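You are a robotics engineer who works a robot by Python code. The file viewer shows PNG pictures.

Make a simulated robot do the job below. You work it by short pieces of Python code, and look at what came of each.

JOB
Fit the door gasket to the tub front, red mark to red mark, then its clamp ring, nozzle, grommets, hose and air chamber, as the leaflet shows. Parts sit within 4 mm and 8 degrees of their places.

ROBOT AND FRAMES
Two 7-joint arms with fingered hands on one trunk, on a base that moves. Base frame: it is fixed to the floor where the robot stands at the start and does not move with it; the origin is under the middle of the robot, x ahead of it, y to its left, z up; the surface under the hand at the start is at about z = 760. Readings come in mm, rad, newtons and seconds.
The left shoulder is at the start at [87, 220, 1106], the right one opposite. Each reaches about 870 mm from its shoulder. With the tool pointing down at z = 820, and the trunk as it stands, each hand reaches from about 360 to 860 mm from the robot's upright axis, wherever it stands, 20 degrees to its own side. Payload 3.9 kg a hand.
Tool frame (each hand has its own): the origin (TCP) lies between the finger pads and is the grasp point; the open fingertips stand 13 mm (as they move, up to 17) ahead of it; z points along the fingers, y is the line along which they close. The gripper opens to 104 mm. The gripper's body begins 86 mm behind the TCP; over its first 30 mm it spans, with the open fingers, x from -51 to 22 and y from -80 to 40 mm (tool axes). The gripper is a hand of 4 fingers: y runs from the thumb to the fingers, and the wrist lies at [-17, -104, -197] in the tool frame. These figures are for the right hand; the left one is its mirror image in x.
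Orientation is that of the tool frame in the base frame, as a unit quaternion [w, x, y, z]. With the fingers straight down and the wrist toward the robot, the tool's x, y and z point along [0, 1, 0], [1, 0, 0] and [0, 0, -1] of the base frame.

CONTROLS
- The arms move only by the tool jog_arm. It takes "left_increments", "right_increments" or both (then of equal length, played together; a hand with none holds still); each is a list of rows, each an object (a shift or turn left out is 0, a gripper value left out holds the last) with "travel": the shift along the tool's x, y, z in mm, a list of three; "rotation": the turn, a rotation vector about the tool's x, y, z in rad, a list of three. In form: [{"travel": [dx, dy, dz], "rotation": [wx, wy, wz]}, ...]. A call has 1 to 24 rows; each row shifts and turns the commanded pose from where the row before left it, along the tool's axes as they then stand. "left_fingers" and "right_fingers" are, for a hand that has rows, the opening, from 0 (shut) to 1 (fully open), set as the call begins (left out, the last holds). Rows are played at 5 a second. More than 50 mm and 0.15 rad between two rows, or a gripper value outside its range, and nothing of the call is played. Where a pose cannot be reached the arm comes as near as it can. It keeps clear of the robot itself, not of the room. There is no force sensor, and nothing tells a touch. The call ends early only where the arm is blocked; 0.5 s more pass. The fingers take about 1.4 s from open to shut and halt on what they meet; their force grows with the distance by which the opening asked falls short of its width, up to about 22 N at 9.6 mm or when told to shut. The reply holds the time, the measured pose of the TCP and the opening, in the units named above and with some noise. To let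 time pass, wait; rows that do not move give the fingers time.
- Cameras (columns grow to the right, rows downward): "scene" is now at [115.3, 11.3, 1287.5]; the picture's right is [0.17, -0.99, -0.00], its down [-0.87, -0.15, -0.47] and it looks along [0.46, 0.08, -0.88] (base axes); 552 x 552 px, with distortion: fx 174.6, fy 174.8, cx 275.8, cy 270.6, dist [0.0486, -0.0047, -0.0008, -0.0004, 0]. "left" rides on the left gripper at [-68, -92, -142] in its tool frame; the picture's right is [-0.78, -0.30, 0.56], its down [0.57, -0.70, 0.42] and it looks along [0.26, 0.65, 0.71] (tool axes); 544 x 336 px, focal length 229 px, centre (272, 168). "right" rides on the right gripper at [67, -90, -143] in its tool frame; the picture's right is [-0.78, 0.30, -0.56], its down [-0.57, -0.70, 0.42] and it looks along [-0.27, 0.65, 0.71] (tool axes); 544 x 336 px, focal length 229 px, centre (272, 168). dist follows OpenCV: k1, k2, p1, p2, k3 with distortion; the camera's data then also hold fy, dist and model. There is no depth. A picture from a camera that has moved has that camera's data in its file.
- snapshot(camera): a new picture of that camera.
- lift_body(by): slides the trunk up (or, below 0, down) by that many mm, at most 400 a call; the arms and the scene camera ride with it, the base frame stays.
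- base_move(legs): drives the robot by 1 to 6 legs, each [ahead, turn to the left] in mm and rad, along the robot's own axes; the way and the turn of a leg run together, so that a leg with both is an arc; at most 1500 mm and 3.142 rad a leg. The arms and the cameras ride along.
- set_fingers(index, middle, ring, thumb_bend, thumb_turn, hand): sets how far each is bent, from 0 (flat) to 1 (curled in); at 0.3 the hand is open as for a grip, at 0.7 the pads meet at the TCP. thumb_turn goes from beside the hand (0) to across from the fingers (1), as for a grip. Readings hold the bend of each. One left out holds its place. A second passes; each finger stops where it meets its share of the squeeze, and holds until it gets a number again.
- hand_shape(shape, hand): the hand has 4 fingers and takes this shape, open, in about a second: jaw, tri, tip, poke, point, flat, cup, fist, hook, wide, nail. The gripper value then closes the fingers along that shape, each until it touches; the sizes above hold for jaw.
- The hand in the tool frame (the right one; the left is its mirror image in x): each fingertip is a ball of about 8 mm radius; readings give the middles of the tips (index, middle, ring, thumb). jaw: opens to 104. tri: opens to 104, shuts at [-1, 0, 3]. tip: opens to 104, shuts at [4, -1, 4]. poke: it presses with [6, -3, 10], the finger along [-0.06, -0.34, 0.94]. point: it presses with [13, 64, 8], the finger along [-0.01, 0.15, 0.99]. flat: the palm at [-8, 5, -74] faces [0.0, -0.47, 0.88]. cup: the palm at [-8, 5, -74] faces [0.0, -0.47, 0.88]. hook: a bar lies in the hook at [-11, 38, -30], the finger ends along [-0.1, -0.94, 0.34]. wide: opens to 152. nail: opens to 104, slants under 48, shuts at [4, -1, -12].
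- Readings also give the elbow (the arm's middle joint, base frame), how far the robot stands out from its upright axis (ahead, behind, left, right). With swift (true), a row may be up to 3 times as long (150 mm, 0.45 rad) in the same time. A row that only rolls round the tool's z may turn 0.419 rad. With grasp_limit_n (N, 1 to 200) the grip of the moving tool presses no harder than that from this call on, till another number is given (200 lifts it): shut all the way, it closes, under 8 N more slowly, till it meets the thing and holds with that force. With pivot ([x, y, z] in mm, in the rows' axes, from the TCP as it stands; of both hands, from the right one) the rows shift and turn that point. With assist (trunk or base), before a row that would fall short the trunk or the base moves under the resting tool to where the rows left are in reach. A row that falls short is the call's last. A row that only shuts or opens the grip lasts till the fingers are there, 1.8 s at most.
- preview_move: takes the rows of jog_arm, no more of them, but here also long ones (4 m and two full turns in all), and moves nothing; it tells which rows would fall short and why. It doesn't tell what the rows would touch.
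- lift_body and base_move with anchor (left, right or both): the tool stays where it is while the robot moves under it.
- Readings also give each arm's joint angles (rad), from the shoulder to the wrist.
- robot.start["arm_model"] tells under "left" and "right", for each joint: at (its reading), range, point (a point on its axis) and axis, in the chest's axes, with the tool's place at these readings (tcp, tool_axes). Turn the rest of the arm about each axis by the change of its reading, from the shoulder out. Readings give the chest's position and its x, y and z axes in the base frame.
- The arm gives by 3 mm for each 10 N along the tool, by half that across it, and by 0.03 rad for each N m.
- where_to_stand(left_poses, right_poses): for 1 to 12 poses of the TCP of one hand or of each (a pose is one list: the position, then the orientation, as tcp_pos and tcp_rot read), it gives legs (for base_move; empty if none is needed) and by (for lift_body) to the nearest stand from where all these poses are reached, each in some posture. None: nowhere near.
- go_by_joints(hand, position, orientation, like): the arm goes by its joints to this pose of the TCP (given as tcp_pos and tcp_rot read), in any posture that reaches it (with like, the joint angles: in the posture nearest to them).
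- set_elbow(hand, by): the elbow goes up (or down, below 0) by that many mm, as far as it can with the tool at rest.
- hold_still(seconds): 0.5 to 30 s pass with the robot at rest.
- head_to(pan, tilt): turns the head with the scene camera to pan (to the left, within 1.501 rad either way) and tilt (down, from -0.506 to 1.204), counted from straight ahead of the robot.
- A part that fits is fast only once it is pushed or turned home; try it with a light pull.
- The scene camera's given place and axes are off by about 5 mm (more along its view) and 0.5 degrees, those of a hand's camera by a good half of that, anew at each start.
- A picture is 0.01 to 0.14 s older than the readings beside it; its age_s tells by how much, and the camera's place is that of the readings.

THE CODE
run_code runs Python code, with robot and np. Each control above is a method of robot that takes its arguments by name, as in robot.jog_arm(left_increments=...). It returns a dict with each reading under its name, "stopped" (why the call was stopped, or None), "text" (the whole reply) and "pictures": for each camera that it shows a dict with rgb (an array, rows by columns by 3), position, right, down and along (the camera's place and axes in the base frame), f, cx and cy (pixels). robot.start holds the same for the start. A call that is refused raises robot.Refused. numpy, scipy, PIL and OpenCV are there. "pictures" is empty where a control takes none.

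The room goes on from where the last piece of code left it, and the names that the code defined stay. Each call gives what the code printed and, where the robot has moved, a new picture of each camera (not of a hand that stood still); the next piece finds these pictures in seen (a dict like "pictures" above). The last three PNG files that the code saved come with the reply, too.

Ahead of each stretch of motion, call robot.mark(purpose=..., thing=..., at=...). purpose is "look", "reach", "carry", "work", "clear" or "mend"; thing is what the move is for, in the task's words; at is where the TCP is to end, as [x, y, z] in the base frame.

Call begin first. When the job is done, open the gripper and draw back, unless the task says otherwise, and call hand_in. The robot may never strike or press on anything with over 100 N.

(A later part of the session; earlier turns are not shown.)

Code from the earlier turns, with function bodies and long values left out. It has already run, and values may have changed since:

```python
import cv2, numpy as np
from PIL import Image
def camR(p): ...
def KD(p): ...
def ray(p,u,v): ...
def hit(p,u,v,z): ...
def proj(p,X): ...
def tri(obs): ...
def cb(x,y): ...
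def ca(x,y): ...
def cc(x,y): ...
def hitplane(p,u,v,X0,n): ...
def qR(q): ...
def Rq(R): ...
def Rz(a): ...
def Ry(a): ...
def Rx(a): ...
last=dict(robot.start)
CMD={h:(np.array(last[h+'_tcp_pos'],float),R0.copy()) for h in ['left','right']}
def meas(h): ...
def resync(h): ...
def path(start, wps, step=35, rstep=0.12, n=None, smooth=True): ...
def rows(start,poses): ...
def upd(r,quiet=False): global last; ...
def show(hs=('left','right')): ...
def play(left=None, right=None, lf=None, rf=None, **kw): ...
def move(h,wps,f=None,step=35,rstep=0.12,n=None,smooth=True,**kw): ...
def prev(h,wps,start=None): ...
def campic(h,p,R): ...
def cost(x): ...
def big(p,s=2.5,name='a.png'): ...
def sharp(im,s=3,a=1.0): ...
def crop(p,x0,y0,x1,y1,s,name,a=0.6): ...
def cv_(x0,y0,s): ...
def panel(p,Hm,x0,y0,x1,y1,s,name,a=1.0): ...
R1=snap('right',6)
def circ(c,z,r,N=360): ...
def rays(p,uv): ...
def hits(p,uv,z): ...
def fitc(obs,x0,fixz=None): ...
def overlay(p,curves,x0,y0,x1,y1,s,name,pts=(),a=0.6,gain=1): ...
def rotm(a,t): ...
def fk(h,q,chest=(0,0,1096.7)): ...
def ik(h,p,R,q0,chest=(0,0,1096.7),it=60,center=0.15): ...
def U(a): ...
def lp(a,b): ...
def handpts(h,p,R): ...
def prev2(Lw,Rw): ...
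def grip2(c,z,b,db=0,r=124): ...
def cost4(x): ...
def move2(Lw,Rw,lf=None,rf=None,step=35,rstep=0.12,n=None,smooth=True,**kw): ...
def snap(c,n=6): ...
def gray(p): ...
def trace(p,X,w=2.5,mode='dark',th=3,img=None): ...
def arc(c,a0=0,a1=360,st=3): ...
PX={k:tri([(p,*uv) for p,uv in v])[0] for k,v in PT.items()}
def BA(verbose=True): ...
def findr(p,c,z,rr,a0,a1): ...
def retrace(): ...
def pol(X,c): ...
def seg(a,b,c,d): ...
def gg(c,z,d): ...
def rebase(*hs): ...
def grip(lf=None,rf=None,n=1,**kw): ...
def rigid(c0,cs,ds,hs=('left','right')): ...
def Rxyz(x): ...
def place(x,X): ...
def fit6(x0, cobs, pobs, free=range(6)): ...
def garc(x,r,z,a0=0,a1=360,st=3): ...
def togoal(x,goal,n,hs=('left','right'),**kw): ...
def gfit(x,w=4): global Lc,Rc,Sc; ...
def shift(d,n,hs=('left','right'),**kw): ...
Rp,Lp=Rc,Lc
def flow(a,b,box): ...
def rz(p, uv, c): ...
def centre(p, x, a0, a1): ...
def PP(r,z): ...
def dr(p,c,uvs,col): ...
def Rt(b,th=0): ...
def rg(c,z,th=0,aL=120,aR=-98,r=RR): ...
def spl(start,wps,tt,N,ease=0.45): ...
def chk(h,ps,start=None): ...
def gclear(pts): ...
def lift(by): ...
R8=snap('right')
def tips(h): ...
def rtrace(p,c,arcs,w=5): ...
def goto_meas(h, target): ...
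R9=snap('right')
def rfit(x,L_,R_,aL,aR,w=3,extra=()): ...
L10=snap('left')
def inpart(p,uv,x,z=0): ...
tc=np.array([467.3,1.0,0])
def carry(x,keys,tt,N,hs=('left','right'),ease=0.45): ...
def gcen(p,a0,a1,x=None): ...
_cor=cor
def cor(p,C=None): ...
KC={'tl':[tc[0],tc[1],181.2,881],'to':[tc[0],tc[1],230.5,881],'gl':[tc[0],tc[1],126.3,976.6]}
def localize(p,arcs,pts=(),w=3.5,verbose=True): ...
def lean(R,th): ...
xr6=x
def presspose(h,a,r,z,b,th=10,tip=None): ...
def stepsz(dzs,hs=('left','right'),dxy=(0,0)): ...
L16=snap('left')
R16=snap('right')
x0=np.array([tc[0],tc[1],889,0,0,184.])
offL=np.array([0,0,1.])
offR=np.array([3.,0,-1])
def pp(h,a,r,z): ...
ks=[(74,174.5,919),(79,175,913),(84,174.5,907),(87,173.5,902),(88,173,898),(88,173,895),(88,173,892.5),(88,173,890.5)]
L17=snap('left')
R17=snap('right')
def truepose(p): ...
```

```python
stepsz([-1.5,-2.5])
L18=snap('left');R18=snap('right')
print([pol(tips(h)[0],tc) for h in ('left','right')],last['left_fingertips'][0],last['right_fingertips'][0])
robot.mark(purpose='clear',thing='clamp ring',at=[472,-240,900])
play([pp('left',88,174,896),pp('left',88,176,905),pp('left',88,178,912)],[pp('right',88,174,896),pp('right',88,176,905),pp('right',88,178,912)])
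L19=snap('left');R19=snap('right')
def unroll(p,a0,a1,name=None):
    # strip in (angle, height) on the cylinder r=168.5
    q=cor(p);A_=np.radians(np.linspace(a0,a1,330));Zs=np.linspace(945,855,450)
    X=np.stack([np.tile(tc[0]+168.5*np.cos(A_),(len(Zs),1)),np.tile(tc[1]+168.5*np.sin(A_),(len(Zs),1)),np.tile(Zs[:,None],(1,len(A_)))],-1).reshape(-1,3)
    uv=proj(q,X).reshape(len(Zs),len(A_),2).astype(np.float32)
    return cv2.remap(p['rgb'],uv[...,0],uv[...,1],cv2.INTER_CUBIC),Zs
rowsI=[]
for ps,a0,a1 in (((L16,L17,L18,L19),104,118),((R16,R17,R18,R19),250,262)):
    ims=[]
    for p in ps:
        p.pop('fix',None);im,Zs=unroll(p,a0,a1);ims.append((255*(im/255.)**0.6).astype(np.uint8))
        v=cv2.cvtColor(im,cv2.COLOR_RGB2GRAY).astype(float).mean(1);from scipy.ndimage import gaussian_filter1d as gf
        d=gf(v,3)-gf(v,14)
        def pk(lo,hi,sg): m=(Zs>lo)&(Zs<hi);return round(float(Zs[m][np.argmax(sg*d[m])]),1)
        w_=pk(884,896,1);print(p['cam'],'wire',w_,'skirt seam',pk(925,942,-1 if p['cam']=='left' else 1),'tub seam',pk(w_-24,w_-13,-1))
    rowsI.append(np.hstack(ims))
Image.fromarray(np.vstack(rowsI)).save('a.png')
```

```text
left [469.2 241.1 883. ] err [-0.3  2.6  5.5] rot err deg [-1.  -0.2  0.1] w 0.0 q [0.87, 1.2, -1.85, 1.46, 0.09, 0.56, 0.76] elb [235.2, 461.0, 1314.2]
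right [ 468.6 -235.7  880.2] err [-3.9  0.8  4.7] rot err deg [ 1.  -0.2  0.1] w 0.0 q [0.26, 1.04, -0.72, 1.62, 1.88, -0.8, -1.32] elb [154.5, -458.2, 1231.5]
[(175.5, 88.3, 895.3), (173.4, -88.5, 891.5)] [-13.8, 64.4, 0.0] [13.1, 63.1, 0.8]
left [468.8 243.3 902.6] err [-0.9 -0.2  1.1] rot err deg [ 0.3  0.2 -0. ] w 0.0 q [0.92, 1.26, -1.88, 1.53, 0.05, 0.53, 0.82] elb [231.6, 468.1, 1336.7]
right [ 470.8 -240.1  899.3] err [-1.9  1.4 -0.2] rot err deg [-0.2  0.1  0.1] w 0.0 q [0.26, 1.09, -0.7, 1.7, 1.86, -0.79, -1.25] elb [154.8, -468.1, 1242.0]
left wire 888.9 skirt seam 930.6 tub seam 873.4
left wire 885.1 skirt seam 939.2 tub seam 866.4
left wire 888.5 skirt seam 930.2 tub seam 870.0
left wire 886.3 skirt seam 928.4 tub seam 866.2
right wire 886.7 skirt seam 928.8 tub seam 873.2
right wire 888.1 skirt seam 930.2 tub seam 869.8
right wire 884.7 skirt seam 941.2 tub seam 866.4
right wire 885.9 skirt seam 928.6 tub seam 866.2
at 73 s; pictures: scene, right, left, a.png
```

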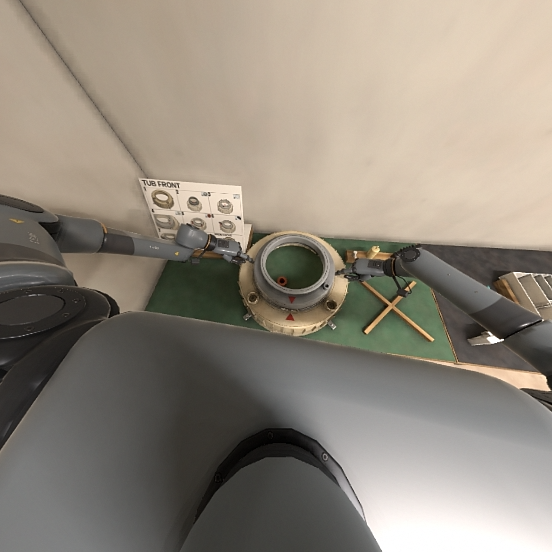

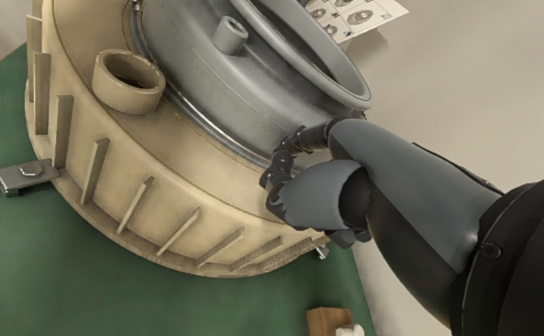

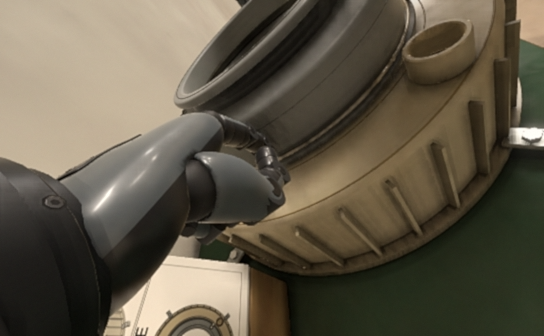

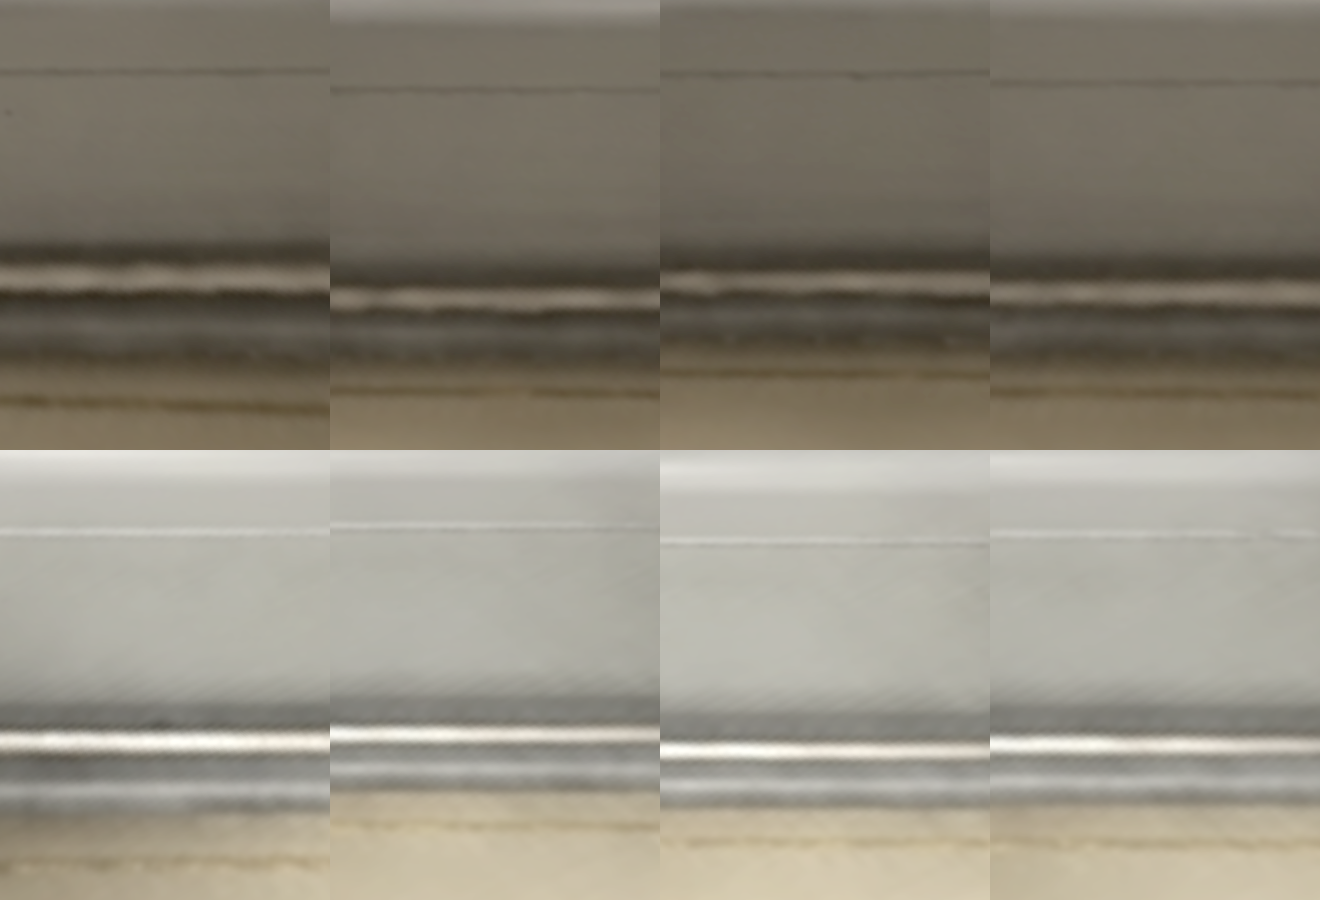

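```python
def radial_profile(p,a):
    return None
def wire_h(p,a0,a1):
    im,Zs=unroll(p,a0,a1);v=cv2.cvtColor(im,cv2.COLOR_RGB2GRAY).astype(float).mean(1);d=gf(v,2.5)-gf(v,10)
    def pk(lo,hi,sg): m=(Zs>lo)&(Zs<hi);return float(Zs[m][np.argmax(sg*d[m])])
    w_=pk(883,896,1);ts=pk(w_-27,w_-16.5,-1);ss=pk(w_+39,w_+45,-1 if p['cam']=='left' else 1)
    o=cor(p)['position'];u=U((a0+a1)/2)
    def zat(zapp,r):
        X=tc+168.5*u+[0,0,zapp];t_=np.linspace(0.7,1.3,6000)[:,None];Y=o+(X-o)*t_;i=np.argmin(np.abs(np.linalg.norm(Y[:,:2]-tc[:2],axis=1)-r));return Y[i,2]
    return round(w_-zat(ts,181.2),1),round(zat(ss,165.2)-w_,1)
for ps,arcs in (((L16,L17,L18,L19),[(98,106),(106,114),(114,120)]),((R16,R17,R18,R19),[(246,252),(252,258),(258,264)])):
    for p in ps: print(p['cam'],[wire_h(p,*a) for a in arcs])
```

```text
left [(np.float64(9.6), np.float64(39.1)), (np.float64(9.5), np.float64(39.2)), (np.float64(9.3), np.float64(39.4))]
left [(np.float64(8.7), np.float64(40.4)), (np.float64(8.7), np.float64(40.4)), (np.float64(8.7), np.float64(40.4))]
left [(np.float64(8.7), np.float64(40.1)), (np.float64(8.6), np.float64(40.3)), (np.float64(8.3), np.float64(40.6))]
left [(np.float64(8.6), np.float64(40.3)), (np.float64(8.6), np.float64(40.3)), (np.float64(8.2), np.float64(40.4))]
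right [(np.float64(9.3), np.float64(39.3)), (np.float64(9.1), np.float64(39.6)), (np.float64(9.1), np.float64(39.9))]
right [(np.float64(7.7), np.float64(40.6)), (np.float64(8.2), np.float64(40.6)), (np.float64(8.2), np.float64(40.8))]
right [(np.float64(8.2), np.float64(40.8)), (np.float64(8.3), np.float64(41.0)), (np.float64(8.0), np.float64(41.2))]
right [(np.float64(8.0), np.float64(40.5)), (np.float64(8.2), np.float64(40.7)), (np.float64(8.3), np.float64(40.9))]
at 73 s; pictures: none, as the robot has not moved
```

```python
nz=np.array([662,-295.,0]);port=np.array([387,-130.5,964.])
Rw=[([478,-262,965],Rt(62,6)),([540,-290,1040],Rt(15)),([620,-300,1065],Rt(-45)),(nz+[0,0,1065],Rt(-86))]
Lw=[([462,270,955],Rt(-72,8)),([420,320,1020],Rt(-52,3)),([390,345,1045],Rt(-35)),([380,350,1050],Rt(-30))]
tt=[0,.17,.45,.76,1]
WR=spl(CMD['right'],Rw,tt,24,0.15);WL=spl(CMD['left'],Lw,tt,24,0.3);chk('right',WR);chk('left',WL)
prev2(WL,WR)
prev('right',[(np.array(a,float),b) for a,b in Rw]+[(nz+[0,0,812+160],Rt(-86)),(nz+[0,0,1030],Rt(-86)),([520,-220,1040],Rt(-58)),(port+[0,0,60],Rt(-31)),(port+[0,0,22],Rt(-31))])
q=last['right_joint angles']
for p,R in WR[1::2]+[(nz+[0,0,812+160],Rt(-86)),([520,-220,1040],Rt(-58)),(port+[0,0,60],Rt(-31)),(port+[0,0,22],Rt(-31))]:
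    q,e,m,pt=ik('right',p,R,q,(0,0,1377),center=0.03)
    print(round(e,1),round(m,2),np.round(q,1),pt[3].round(),pt[5].round())
```

```text
right 24 max step 17.6 0.151
left 24 max step 16.8 0.06
every row is in reach
left fingertips at the last pose, as now bent (base frame): [[428.0, 308.0, 1049.0], [381.0, 363.0, 1105.0], [388.0, 381.0, 1110.0], [398.0, 320.0, 1075.0]]
right fingertips at the last pose, as now bent (base frame): [[677.0, -356.0, 1066.0], [648.0, -288.0, 1122.0], [629.0, -286.0, 1127.0], [680.0, -323.0, 1092.0]]
every row is in reach
right fingertips at the last pose, as now bent (base frame): [[445.0, -151.0, 987.0], [373.0, -136.0, 1043.0], [360.0, -150.0, 1048.0], [420.0, -129.0, 1013.0]]
0.0 0.7 [ 0.2  1.2 -0.7  1.8  1.8 -0.7 -1.1] [ 140. -480. 1260.] [ 443. -380. 1110.]
0.0 0.59 [ 0.2  1.3 -0.6  1.9  1.7 -0.7 -0.8] [ 131. -491. 1282.] [ 436. -380. 1143.]
0.0 0.47 [ 0.2  1.4 -0.6  2.   1.5 -0.6 -0.4] [ 124. -501. 1308.] [ 424. -374. 1174.]
0.0 0.42 [ 0.2  1.4 -0.6  2.1  1.1 -0.6  0.1] [ 121. -502. 1313.] [ 425. -362. 1204.]
0.0 0.42 [ 0.2  1.3 -0.6  2.1  0.9 -0.7  0.5] [ 127. -496. 1295.] [ 437. -344. 1229.]
0.0 0.45 [ 0.2  1.2 -0.6  2.1  0.6 -1.   0.8] [ 142. -484. 1269.] [ 450. -319. 1243.]
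0.0 0.51 [ 0.3  1.1 -0.6  2.   0.5 -1.2  1.1] [ 168. -465. 1247.] [ 471. -291. 1252.]
0.0 0.61 [ 0.4  1.  -0.7  1.9  0.4 -1.4  1.3] [ 202. -442. 1234.] [ 501. -263. 1259.]
0.0 0.42 [ 0.6  0.9 -0.7  1.8  0.4 -1.6  1.5] [ 237. -416. 1230.] [ 536. -237. 1262.]
0.0 0.29 [ 0.7  0.8 -0.8  1.6  0.4 -1.7  1.7] [ 267. -389. 1231.] [ 570. -217. 1262.]
0.0 0.19 [ 0.8  0.7 -0.8  1.4  0.4 -1.8  1.9] [ 294. -360. 1237.] [ 605. -202. 1262.]
0.0 0.12 [ 0.9  0.6 -0.8  1.2  0.4 -1.9  2. ] [ 317. -330. 1245.] [ 638. -192. 1262.]
0.0 0.32 [ 0.8  0.5 -0.9  1.   0.4 -1.7  2.1] [ 311. -304. 1220.] [ 638. -192. 1169.]
0.0 0.1 [ 0.5  0.8 -0.9  2.   0.3 -1.9  2. ] [ 225. -405. 1207.] [ 450. -140. 1237.]
0.0 0.12 [ 0.3  0.8 -1.2  2.4 -0.  -1.9  1.8] [ 171. -416. 1182.] [ 289.  -91. 1221.]
0.0 0.23 [ 0.2  0.8 -1.2  2.3 -0.1 -1.8  1.8] [ 146. -407. 1164.] [ 289.  -91. 1183.]
at 73 s; pictures: scene
```

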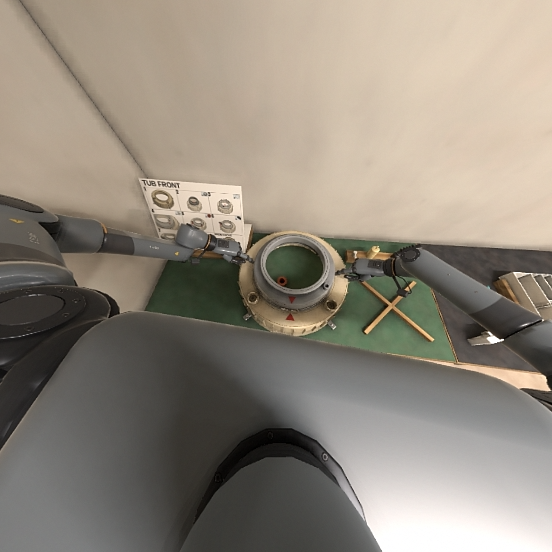

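```python
Rw=[([478,-262,965],Rt(62,6)),([540,-290,1030],Rt(15)),([620,-300,1050],Rt(-45)),(nz+[0,0,1050],Rt(-86))]
tt=[0,.15,.43,.76,1]
WR=spl(CMD['right'],Rw,tt,24,0.1);WL=spl(CMD['left'],Lw,tt,24,0.3);chk('right',WR)
robot.mark(purpose='reach',thing='nozzle',at=[662,-295,812])
play(WL,WR)
upd(robot.hand_shape(shape='tri',hand='right'));print(last['right_fingertips'])
lift(-145)
R20=snap('right');S20=snap('scene')
overlay(cor(R20),[],0,0,544,336,2.5,'a.png',pts=[PX['noz'],PX['chtip'],PX['chtop']]);crop(S20,220,180,500,360,5,'b.png')
```

```text
right 24 max step 19.8 0.139
left [ 380.3  349.6 1048.5] err [ 0.3 -0.4 -1.5] rot err deg [-0.  -0.2 -0.3] w 0.0 q [1.07, 2.07, -1.97, 2.2, -0.49, 0.12, 1.76] elb [56.5, 492.4, 1480.9]
right [ 658.3 -293.8 1050.6] err [-3.7  1.2  0.6] rot err deg [ 0.1  0.1 -0.2] w 0.0 q [0.81, 0.5, -0.69, 1.19, 0.29, -1.89, 1.97] elb [309.3, -311.3, 1222.2]
[[12.1, 57.8, 2.5], [-11.8, 52.1, 5.3], [-30.7, -7.5, -54.4], [1.0, -55.3, 2.4]]
left [380.9 350.3 905.2] err [0.9 0.3 0.2] rot err deg [ 0.  -0.3 -0.3] w 0.0 q [1.09, 2.08, -1.98, 2.2, -0.53, 0.13, 1.8] elb [52.9, 494.3, 1331.3]
right [ 658.7 -292.3  907.1] err [-3.3  2.7  2.1] rot err deg [-0.   0.1 -0.1] w 94.3 q [0.82, 0.51, -0.7, 1.19, 0.3, -1.89, 1.97] elb [310.5, -314.9, 1078.9]
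chest [-0.3, -0.1, 1231.0]
at 85 s; pictures: scene, right, left, a.png, b.png
```

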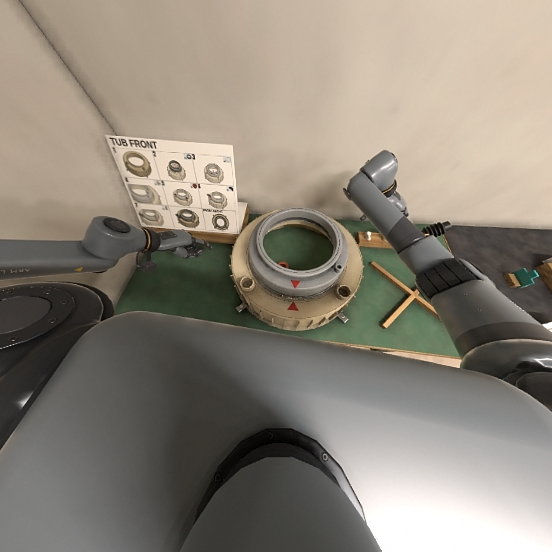

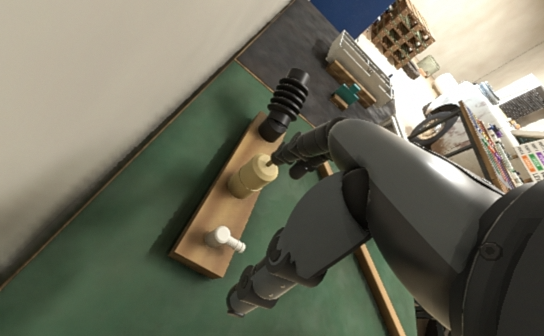

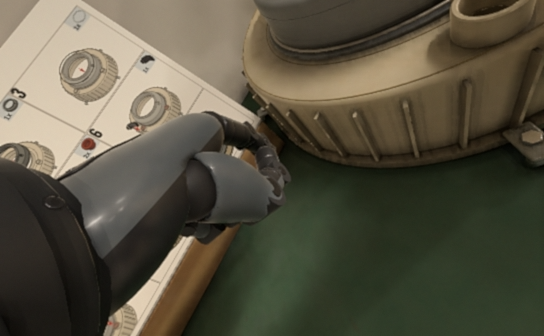

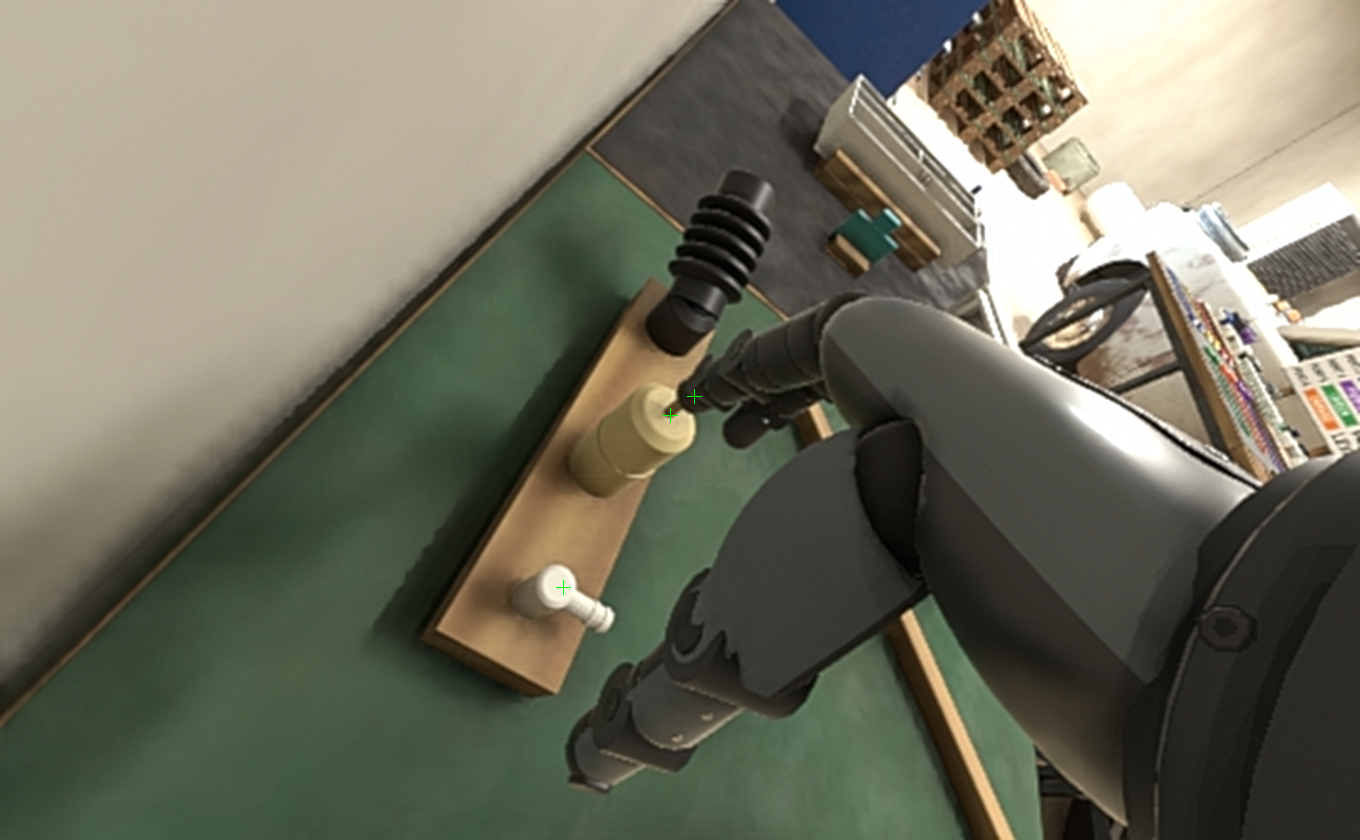

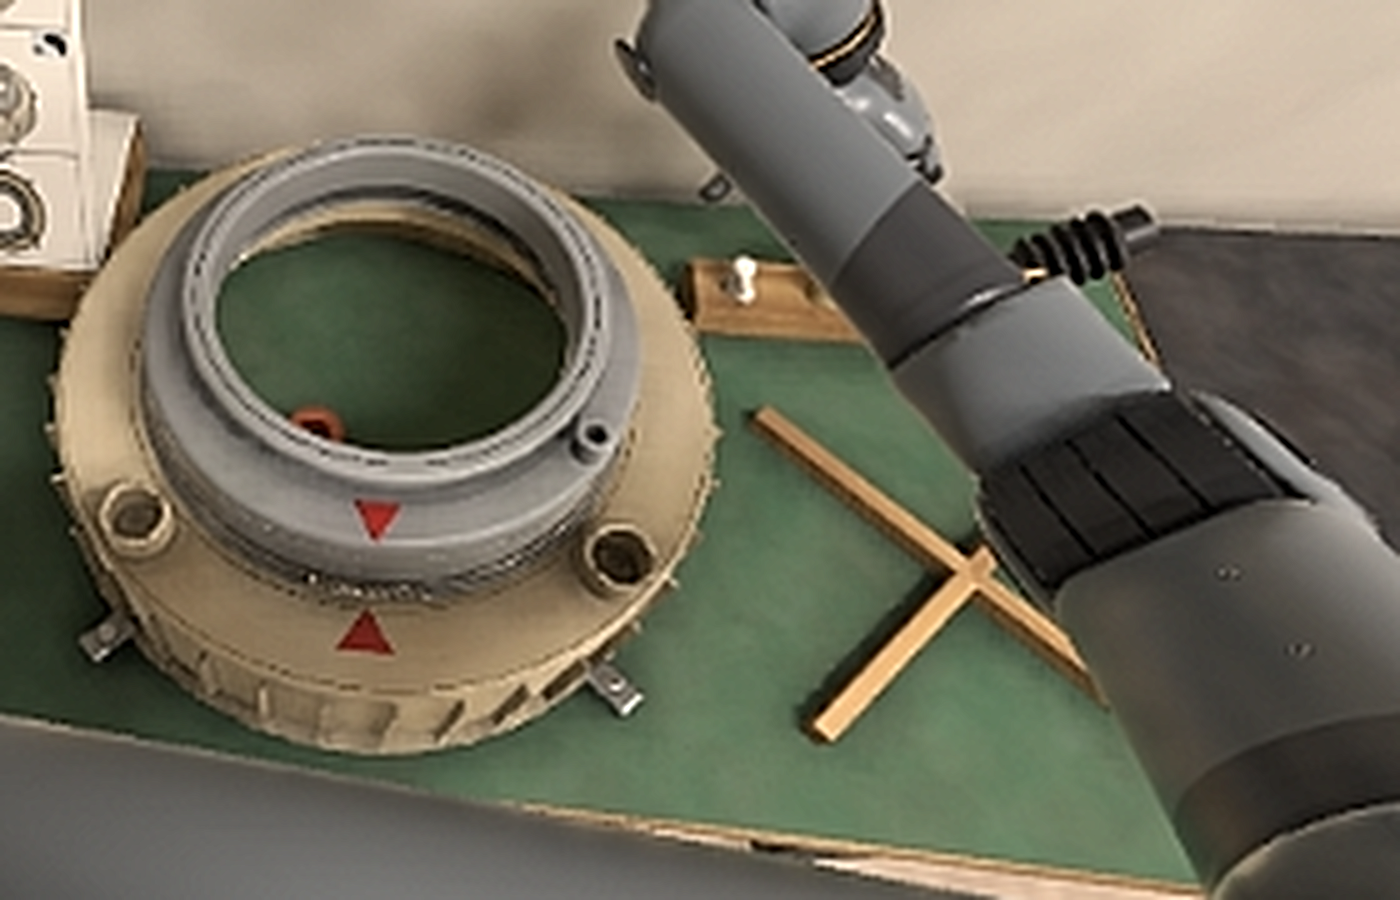

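```python
def tile(items,name,half=30,s=8,gain=1.0):
    ims=[]
    for p,X in items:
        u,v=proj(cor(p),X)[0];x0_=int(np.clip(round(u)-half,0,p['rgb'].shape[1]-2*half));y0_=int(np.clip(round(v)-half,0,p['rgb'].shape[0]-2*half))
        im=sharp(cv2.resize(np.ascontiguousarray(p['rgb'][y0_:y0_+2*half,x0_:x0_+2*half]),None,fx=s,fy=s,interpolation=cv2.INTER_LANCZOS4),s*.9,.6)
        if gain!=1: im=(255*(im/255.)**(1/gain)).astype(np.uint8)
        ims.append(im);print('tile origin',x0_,y0_)
    while len(ims)%3: ims.append(np.zeros_like(ims[0]))
    Image.fromarray(np.vstack([np.hstack(ims[i:i+3]) for i in range(0,len(ims),3)])).save(name)
    return 
N0=np.array([660,-295,808.])
tile([(R20,N0),(Lp,N0),(R9,N0),(R8,N0),(R1,N0),(L10,N0)],'a.png',half=24,s=10,gain=0.8)
```

```text
tile origin 199 214
tile origin 325 70
tile origin 392 90
tile origin 378 100
tile origin 191 205
tile origin 174 228
at 85 s; pictures: a.png
```

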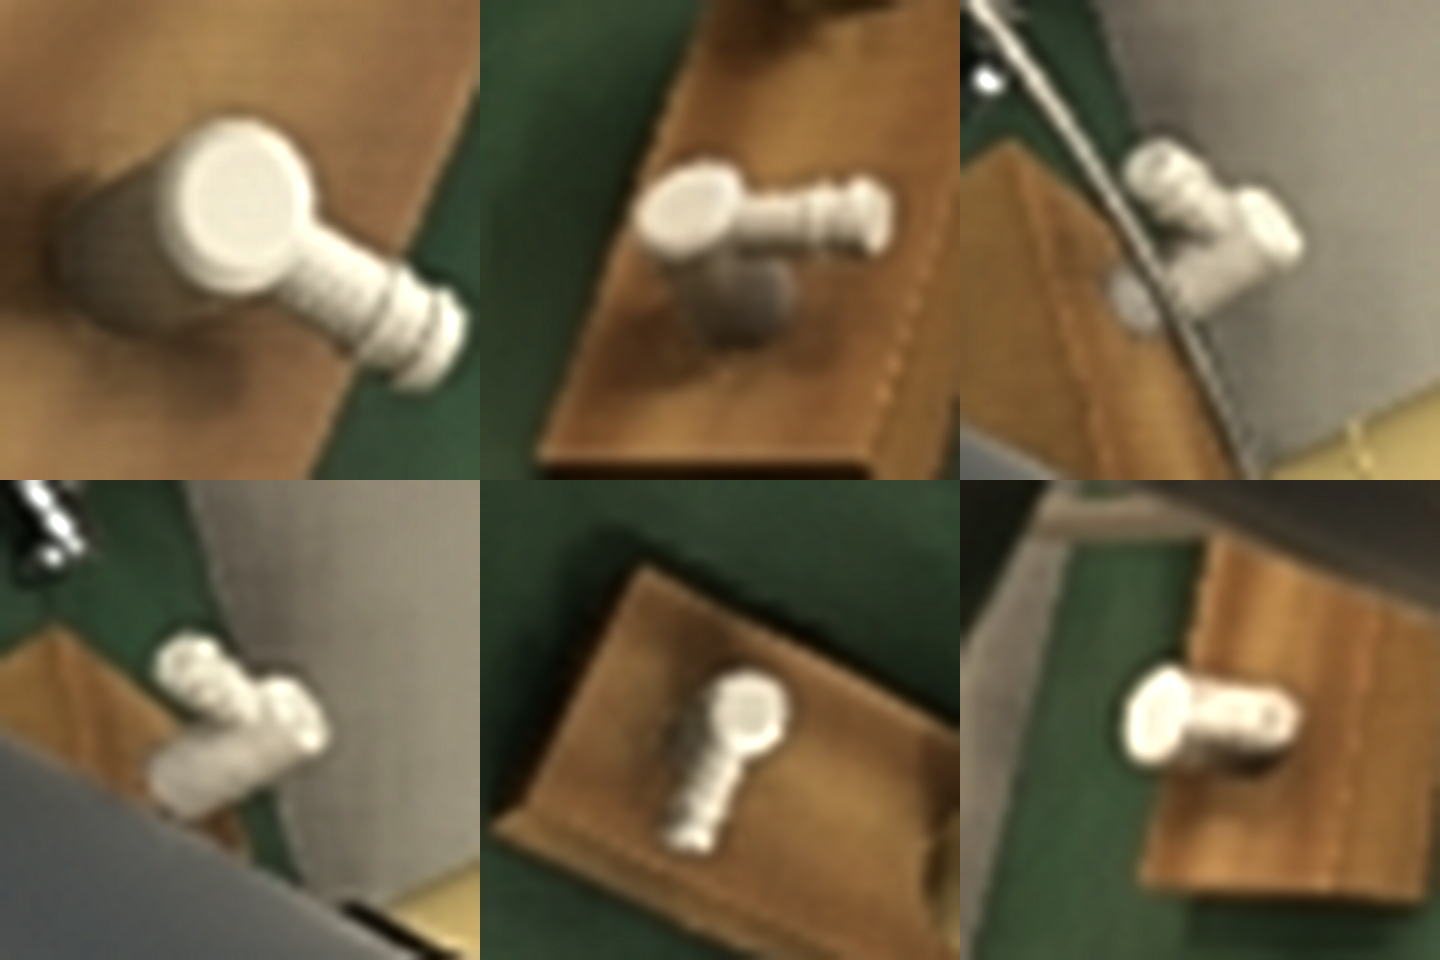

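```python
org=[(199,214),(325,70),(392,90),(378,100),(191,205),(174,228)];ps=[R20,Lp,R9,R8,R1,L10]
def tuv(i,x,y,s=10,W_=480): return (org[i][0]+(x-W_*(i%3)+.5)/s-.5,org[i][1]+(y-W_*(i//3)+.5)/s-.5)
top=[(237,205),(690,209),(1270,228),(297,715),(748,713),(1158,715)]
end=[(440,345),(878,216),(1152,168),(184,660),(690,845),(1275,717)]
Xt,e=tri([(cor(p),*tuv(i,*top[i])) for i,p in enumerate(ps)]);print(Xt,e)
Xe,e=tri([(cor(p),*tuv(i,*end[i])) for i,p in enumerate(ps)]);print(Xe,e,pol(Xe-Xt,np.zeros(3)))
for i in (0,1,4):
    a=hit(cor(ps[i]),*tuv(i,*top[i]),Xt[2]);b=hit(cor(ps[i]),*tuv(i,*end[i]),Xe[2]);print(a,pol(b-a,np.zeros(3)))
a=hit(cor(R20),*tuv(0,*top[0]),Xt[2])
print([np.linalg.norm(hit(cor(R20),*tuv(0,*q_),Xt[2])-a).round(1) for q_ in [(235,117),(312,205),(240,295),(160,200)]])
cv=[circ(a,Xt[2],9,40),circ(a,790,9,40),circ(a,793,9,40)]
overlay(cor(R20),cv,190,205,260,275,14,'a.png')
```

```text
[ 664.1 -296.   816.7] [array([ 1.1, -0.8]), array([-0.2,  0.1]), array([-0.7,  0.2]), array([ 0.2, -0.4]), array([ 0. , -0.7]), array([ 0.3, -0.1])]
[ 634.5 -298.6  811. ] [array([ 0.8, -0.8]), array([-0.1, -0. ]), array([-0.5,  0.3]), array([ 0.2, -0.4]), array([-0.4, -0.7]), array([ 0.3, -0.4])] (29.7, -175.1, -5.7)
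[ 664.6 -294.6  816.7] (29.8, -175.0, -5.7)
[ 663.8 -296.2  816.7] (29.6, -175.5, -5.7)
[ 662.7 -296.6  816.7] (29.4, -173.1, -5.7)
[np.float64(9.3), np.float64(8.6), np.float64(9.2), np.float64(8.5)]
at 85 s; pictures: a.png
```

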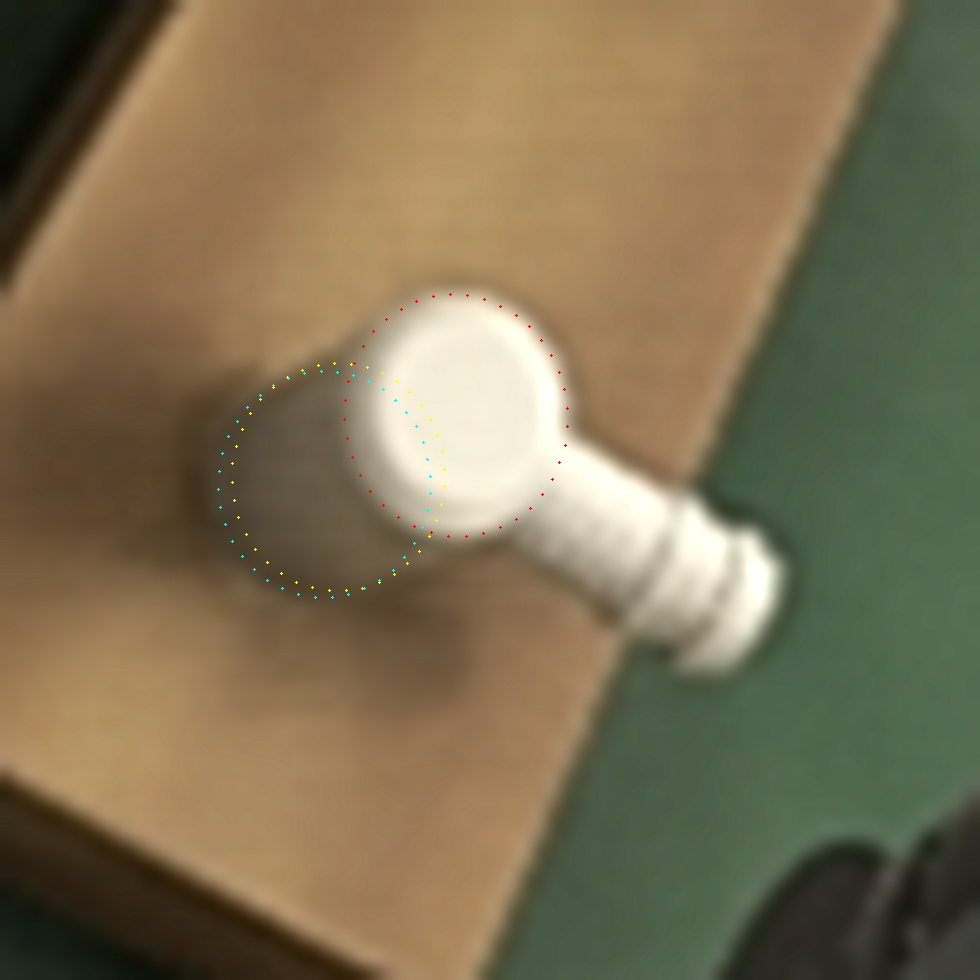

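```python
off=np.array([3.5,-1.8,-1.2])   # command minus reading, right hand out here
g0=np.array([665.4,-295.2,813.5])+off
ws=[(CMD['right'][0]*(1-k)+np.array([g0[0],g0[1],CMD['right'][0][2]])*k+[0,0,dz],Rt(-86+k)) for k,dz in [(.3,-1),(.6,-3),(.85,-7),(1,-13),(1,-24),(1,-40),(1,-55),(1,-66)]]
play(right=ws,rf=0.34)
print(last['right_fingertips'])
R21=snap('right')
N=np.array([664.4,-295.3,817])
overlay(cor(R21),[circ(N,817,9,40),circ(N,789,9,40)],190,130,330,270,7,'a.png',pts=tips('right')[[0,1,3]])
```

```text
right [ 666.6 -296.8  840.5] err [-2.3  0.2  1.5] rot err deg [ 0.1  0.1 -0.2] w 34.8 q [0.8, 0.44, -0.75, 1.0, 0.27, -1.71, 1.99] elb [308.0, -295.0, 1065.1]
[[9.4, 24.8, 4.3], [-11.5, 25.3, 4.2], [-29.9, -6.6, -54.6], [0.2, -27.4, 3.8]]
at 89 s; pictures: scene, right, a.png
```

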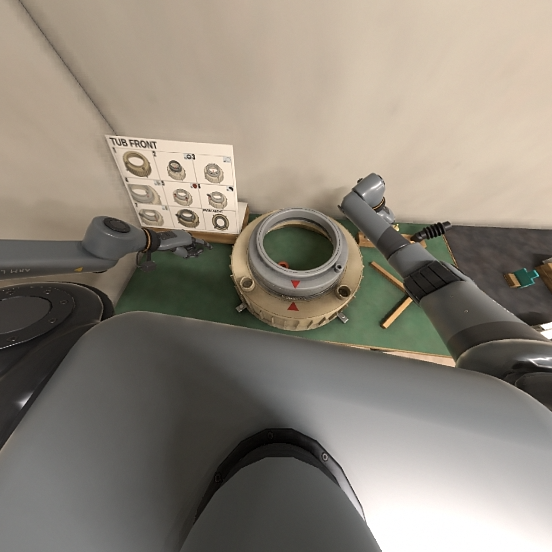

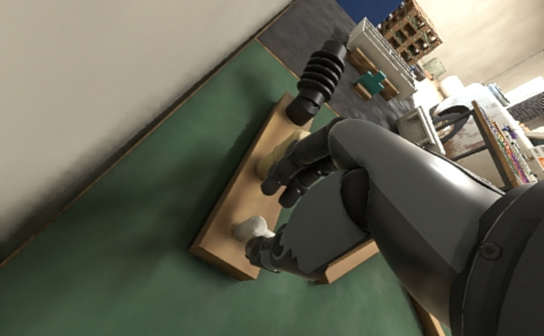

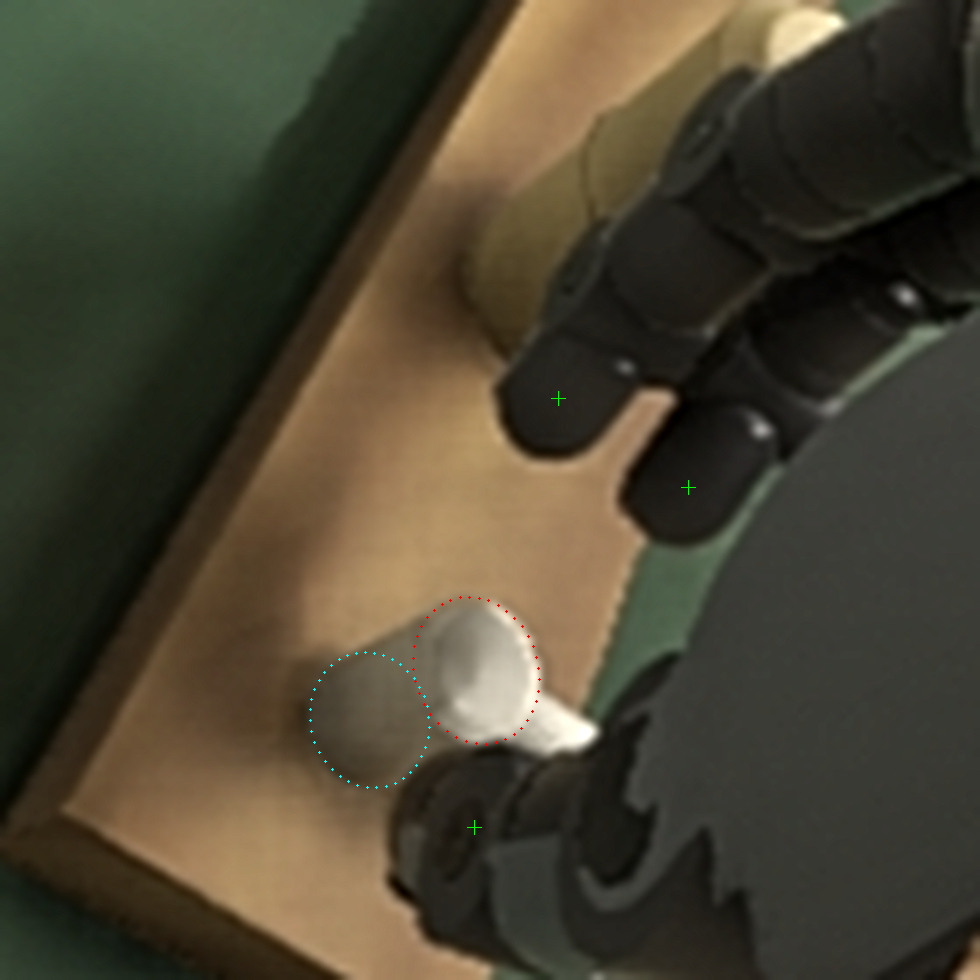

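```python
p0=CMD['right'][0];Rn=CMD['right'][1]
play(right=[(p0+[-1.2*k,1.4*k,-27*j],Rn) for k,j in [(.6,.35),(1,.7),(1,.92),(1,1)]])
grip(rf=0,n=3,grasp_limit_n=16)
R22=snap('right')
robot.mark(purpose='carry',thing='nozzle',at=[387,-130,989])
play(right=[(CMD['right'][0]+[0,0,dz],Rn) for dz in (5,12,22,35,48)])
print(last['right_fingertips'])
R23=snap('right')
Image.fromarray(np.hstack([crop(p,220,160,310,250,8,'a.png') for p in (R22,R23)])).save('a.png')
```

```text
right [ 664.5 -295.3  813.3] err [-3.2  0.3  1.3] rot err deg [ 0.1  0.1 -0.2] w 34.8 q [0.8, 0.4, -0.78, 0.92, 0.26, -1.65, 2.01] elb [305.2, -286.4, 1061.4]
right [ 664.7 -295.4  813.8] err [-3.   0.2  1.8] rot err deg [ 0.1  0.  -0.2] w 10.1 q [0.8, 0.4, -0.78, 0.93, 0.26, -1.65, 2.01] elb [305.2, -286.4, 1061.4]
[[7.6, 12.5, 4.5], [-11.1, 12.7, 3.6], [-30.3, -4.4, -64.5], [0.3, -12.7, 1.7]] [0.66, 0.67, 1.0, 0.66, 1.0]
right [ 665.  -294.9  862. ] err [-2.7  0.7  2. ] rot err deg [ 0.1  0.  -0.2] w 8.7 q [0.8, 0.47, -0.74, 1.08, 0.28, -1.77, 1.98] elb [306.5, -301.3, 1067.3]
[[7.6, 12.5, 4.5], [-11.0, 12.0, 4.9], [-30.3, -4.4, -64.5], [-0.1, -13.0, 3.6]]
at 94 s; pictures: scene, right, a.png
```

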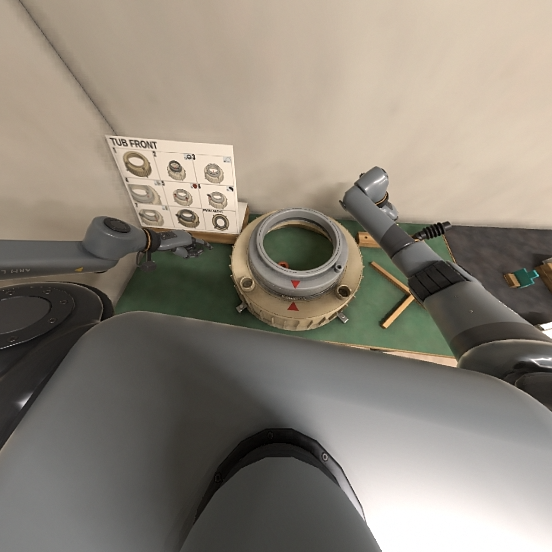

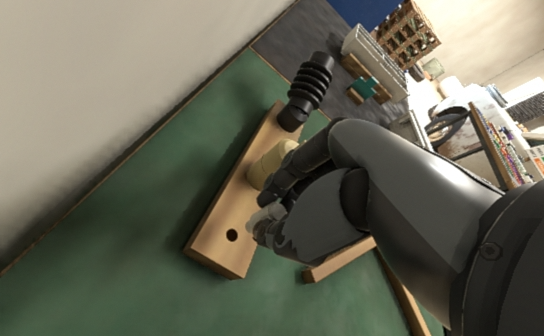

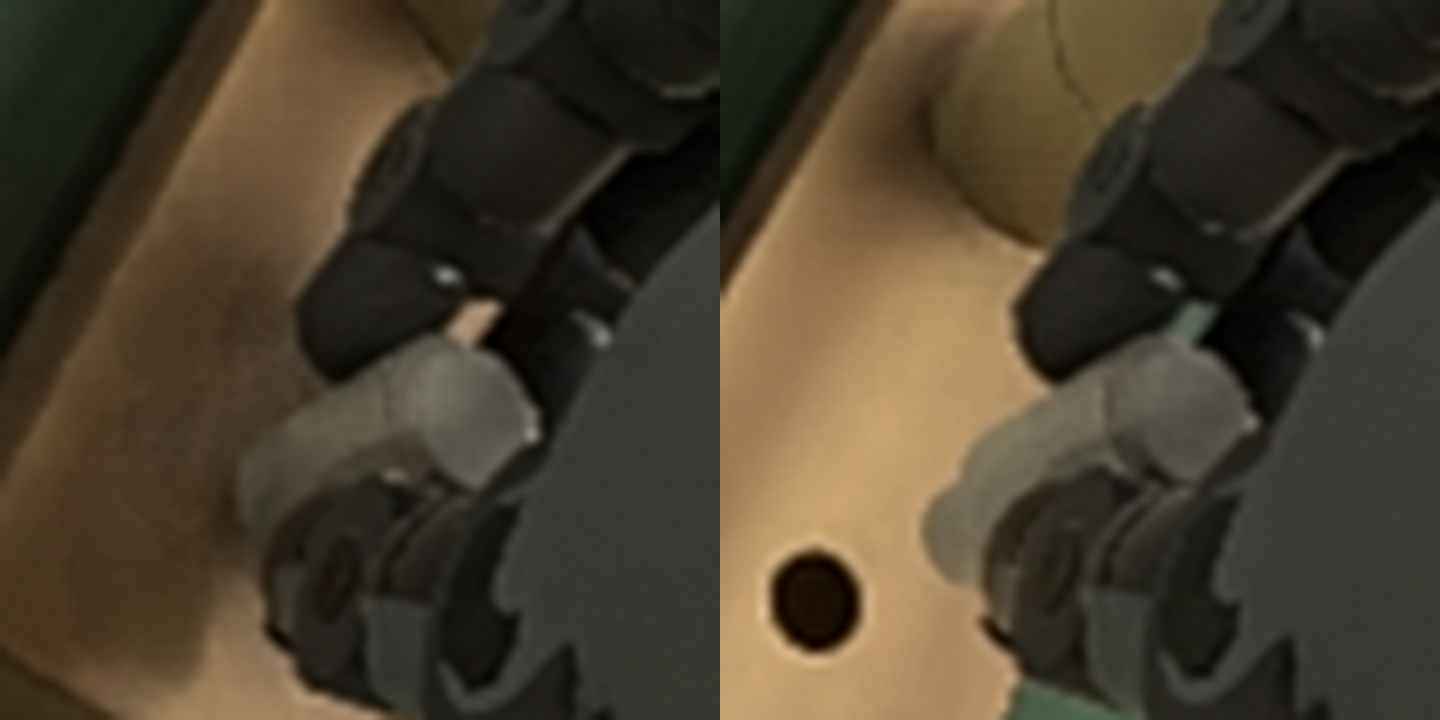

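```python
def blob(p,uv,rad,dark=True):
    g=gray(p);u0,v0=np.round(uv).astype(int);ys,xs=np.mgrid[v0-rad:v0+rad+1,u0-rad:u0+rad+1];w=g[ys,xs];m=np.hypot(xs-uv[0],ys-uv[1])<=rad
    lo,hi=np.percentile(w[m],[3,85]);w=np.clip((hi-w)/(hi-lo),0,1)*m;w[w<.3]=0
    return np.array([(w*xs).sum(),(w*ys).sum()])/w.sum(),np.sqrt(w.sum()/np.pi)
uvh,rad=blob(R23,(231.4,234.7),9);print(uvh,rad)
p,R=meas('right');Hh=hit(cor(R23),*uvh,789);NH=R.T@(Hh-p);print(Hh,NH,'hole dia',2*rad*np.linalg.norm(Hh-cor(R23)['position'])/229)
def tool2(X,h='right',pr=None):
    p,R=pr or meas(h);return p+np.atleast_2d(X)@R.T
def tcirc(x,y,z,r,N=40): return circ([x,y],z,r,N)
cv=[tool2(tcirc(NH[0],NH[1],z,r)) for z,r in [(-3.5,9),(24.5,9),(38.5,5.3)]]
overlay(cor(R23),cv,220,180,300,250,12,'a.png',gain=1.3)
lift(160)
PA=238.8
pg=np.array([387,-130.5,1037.])
Rp_=Rt(PA-270)
tg=pg-Rp_@np.array([NH[0],NH[1],0])+[3,-1,-1]
WR=spl(CMD['right'],[([560,-250,1040],Rt(-66)),([440,-165,1043],Rt(-42)),(tg,Rp_)],[0,.36,.75,1],14);chk('right',WR)
r=robot.preview_move(right_increments=rows(CMD['right'],WR));print(r['text'])
if 'every row' in r['text']:
    play(right=WR)
    R24=snap('right');S24=snap('scene')
    overlay(cor(R24),[circ(port,964,11,40),circ(port,964,6,30),arc(KC['gl']),tool2(tcirc(NH[0],NH[1],72.5,5.3))],140,150,340,310,6,'b.png',gain=1.3)
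```

```text
[231.5 234.8] 5.828122809806889
[ 664.4 -295.3  789. ] [-0.6  0.5 73. ] hole dia 12.506944398565025
left [ 382.2  349.2 1063.2] err [ 2.2 -0.8 -1.8] rot err deg [ 0.  -0.3 -0.3] w 0.0 q [1.09, 2.08, -1.98, 2.2, -0.53, 0.12, 1.79] elb [53.3, 493.1, 1492.9]
right [ 664.7 -293.8 1022. ] err [-3.   1.8  2. ] rot err deg [ 0.1  0.1 -0.2] w 8.7 q [0.81, 0.47, -0.74, 1.08, 0.29, -1.77, 1.98] elb [309.2, -301.7, 1229.7]
chest [2.0, -0.4, 1391.2]
right 14 max step 35.5 0.094
every row is in reach
right fingertips at the last pose, as now bent (base frame): [[401.0, -129.0, 1034.0], [391.0, -145.0, 1034.0], [367.0, -153.0, 1102.0], [376.0, -123.0, 1035.0]]
right [ 386.5 -129.7 1038.4] err [-3.4  1.   2.4] rot err deg [-0.1  0.1  0.1] w 9.6 q [0.26, 0.79, -1.12, 2.37, -0.08, -1.87, 1.77] elb [154.6, -406.3, 1181.7]
at 100 s; pictures: scene, right, left, a.png, b.png
```

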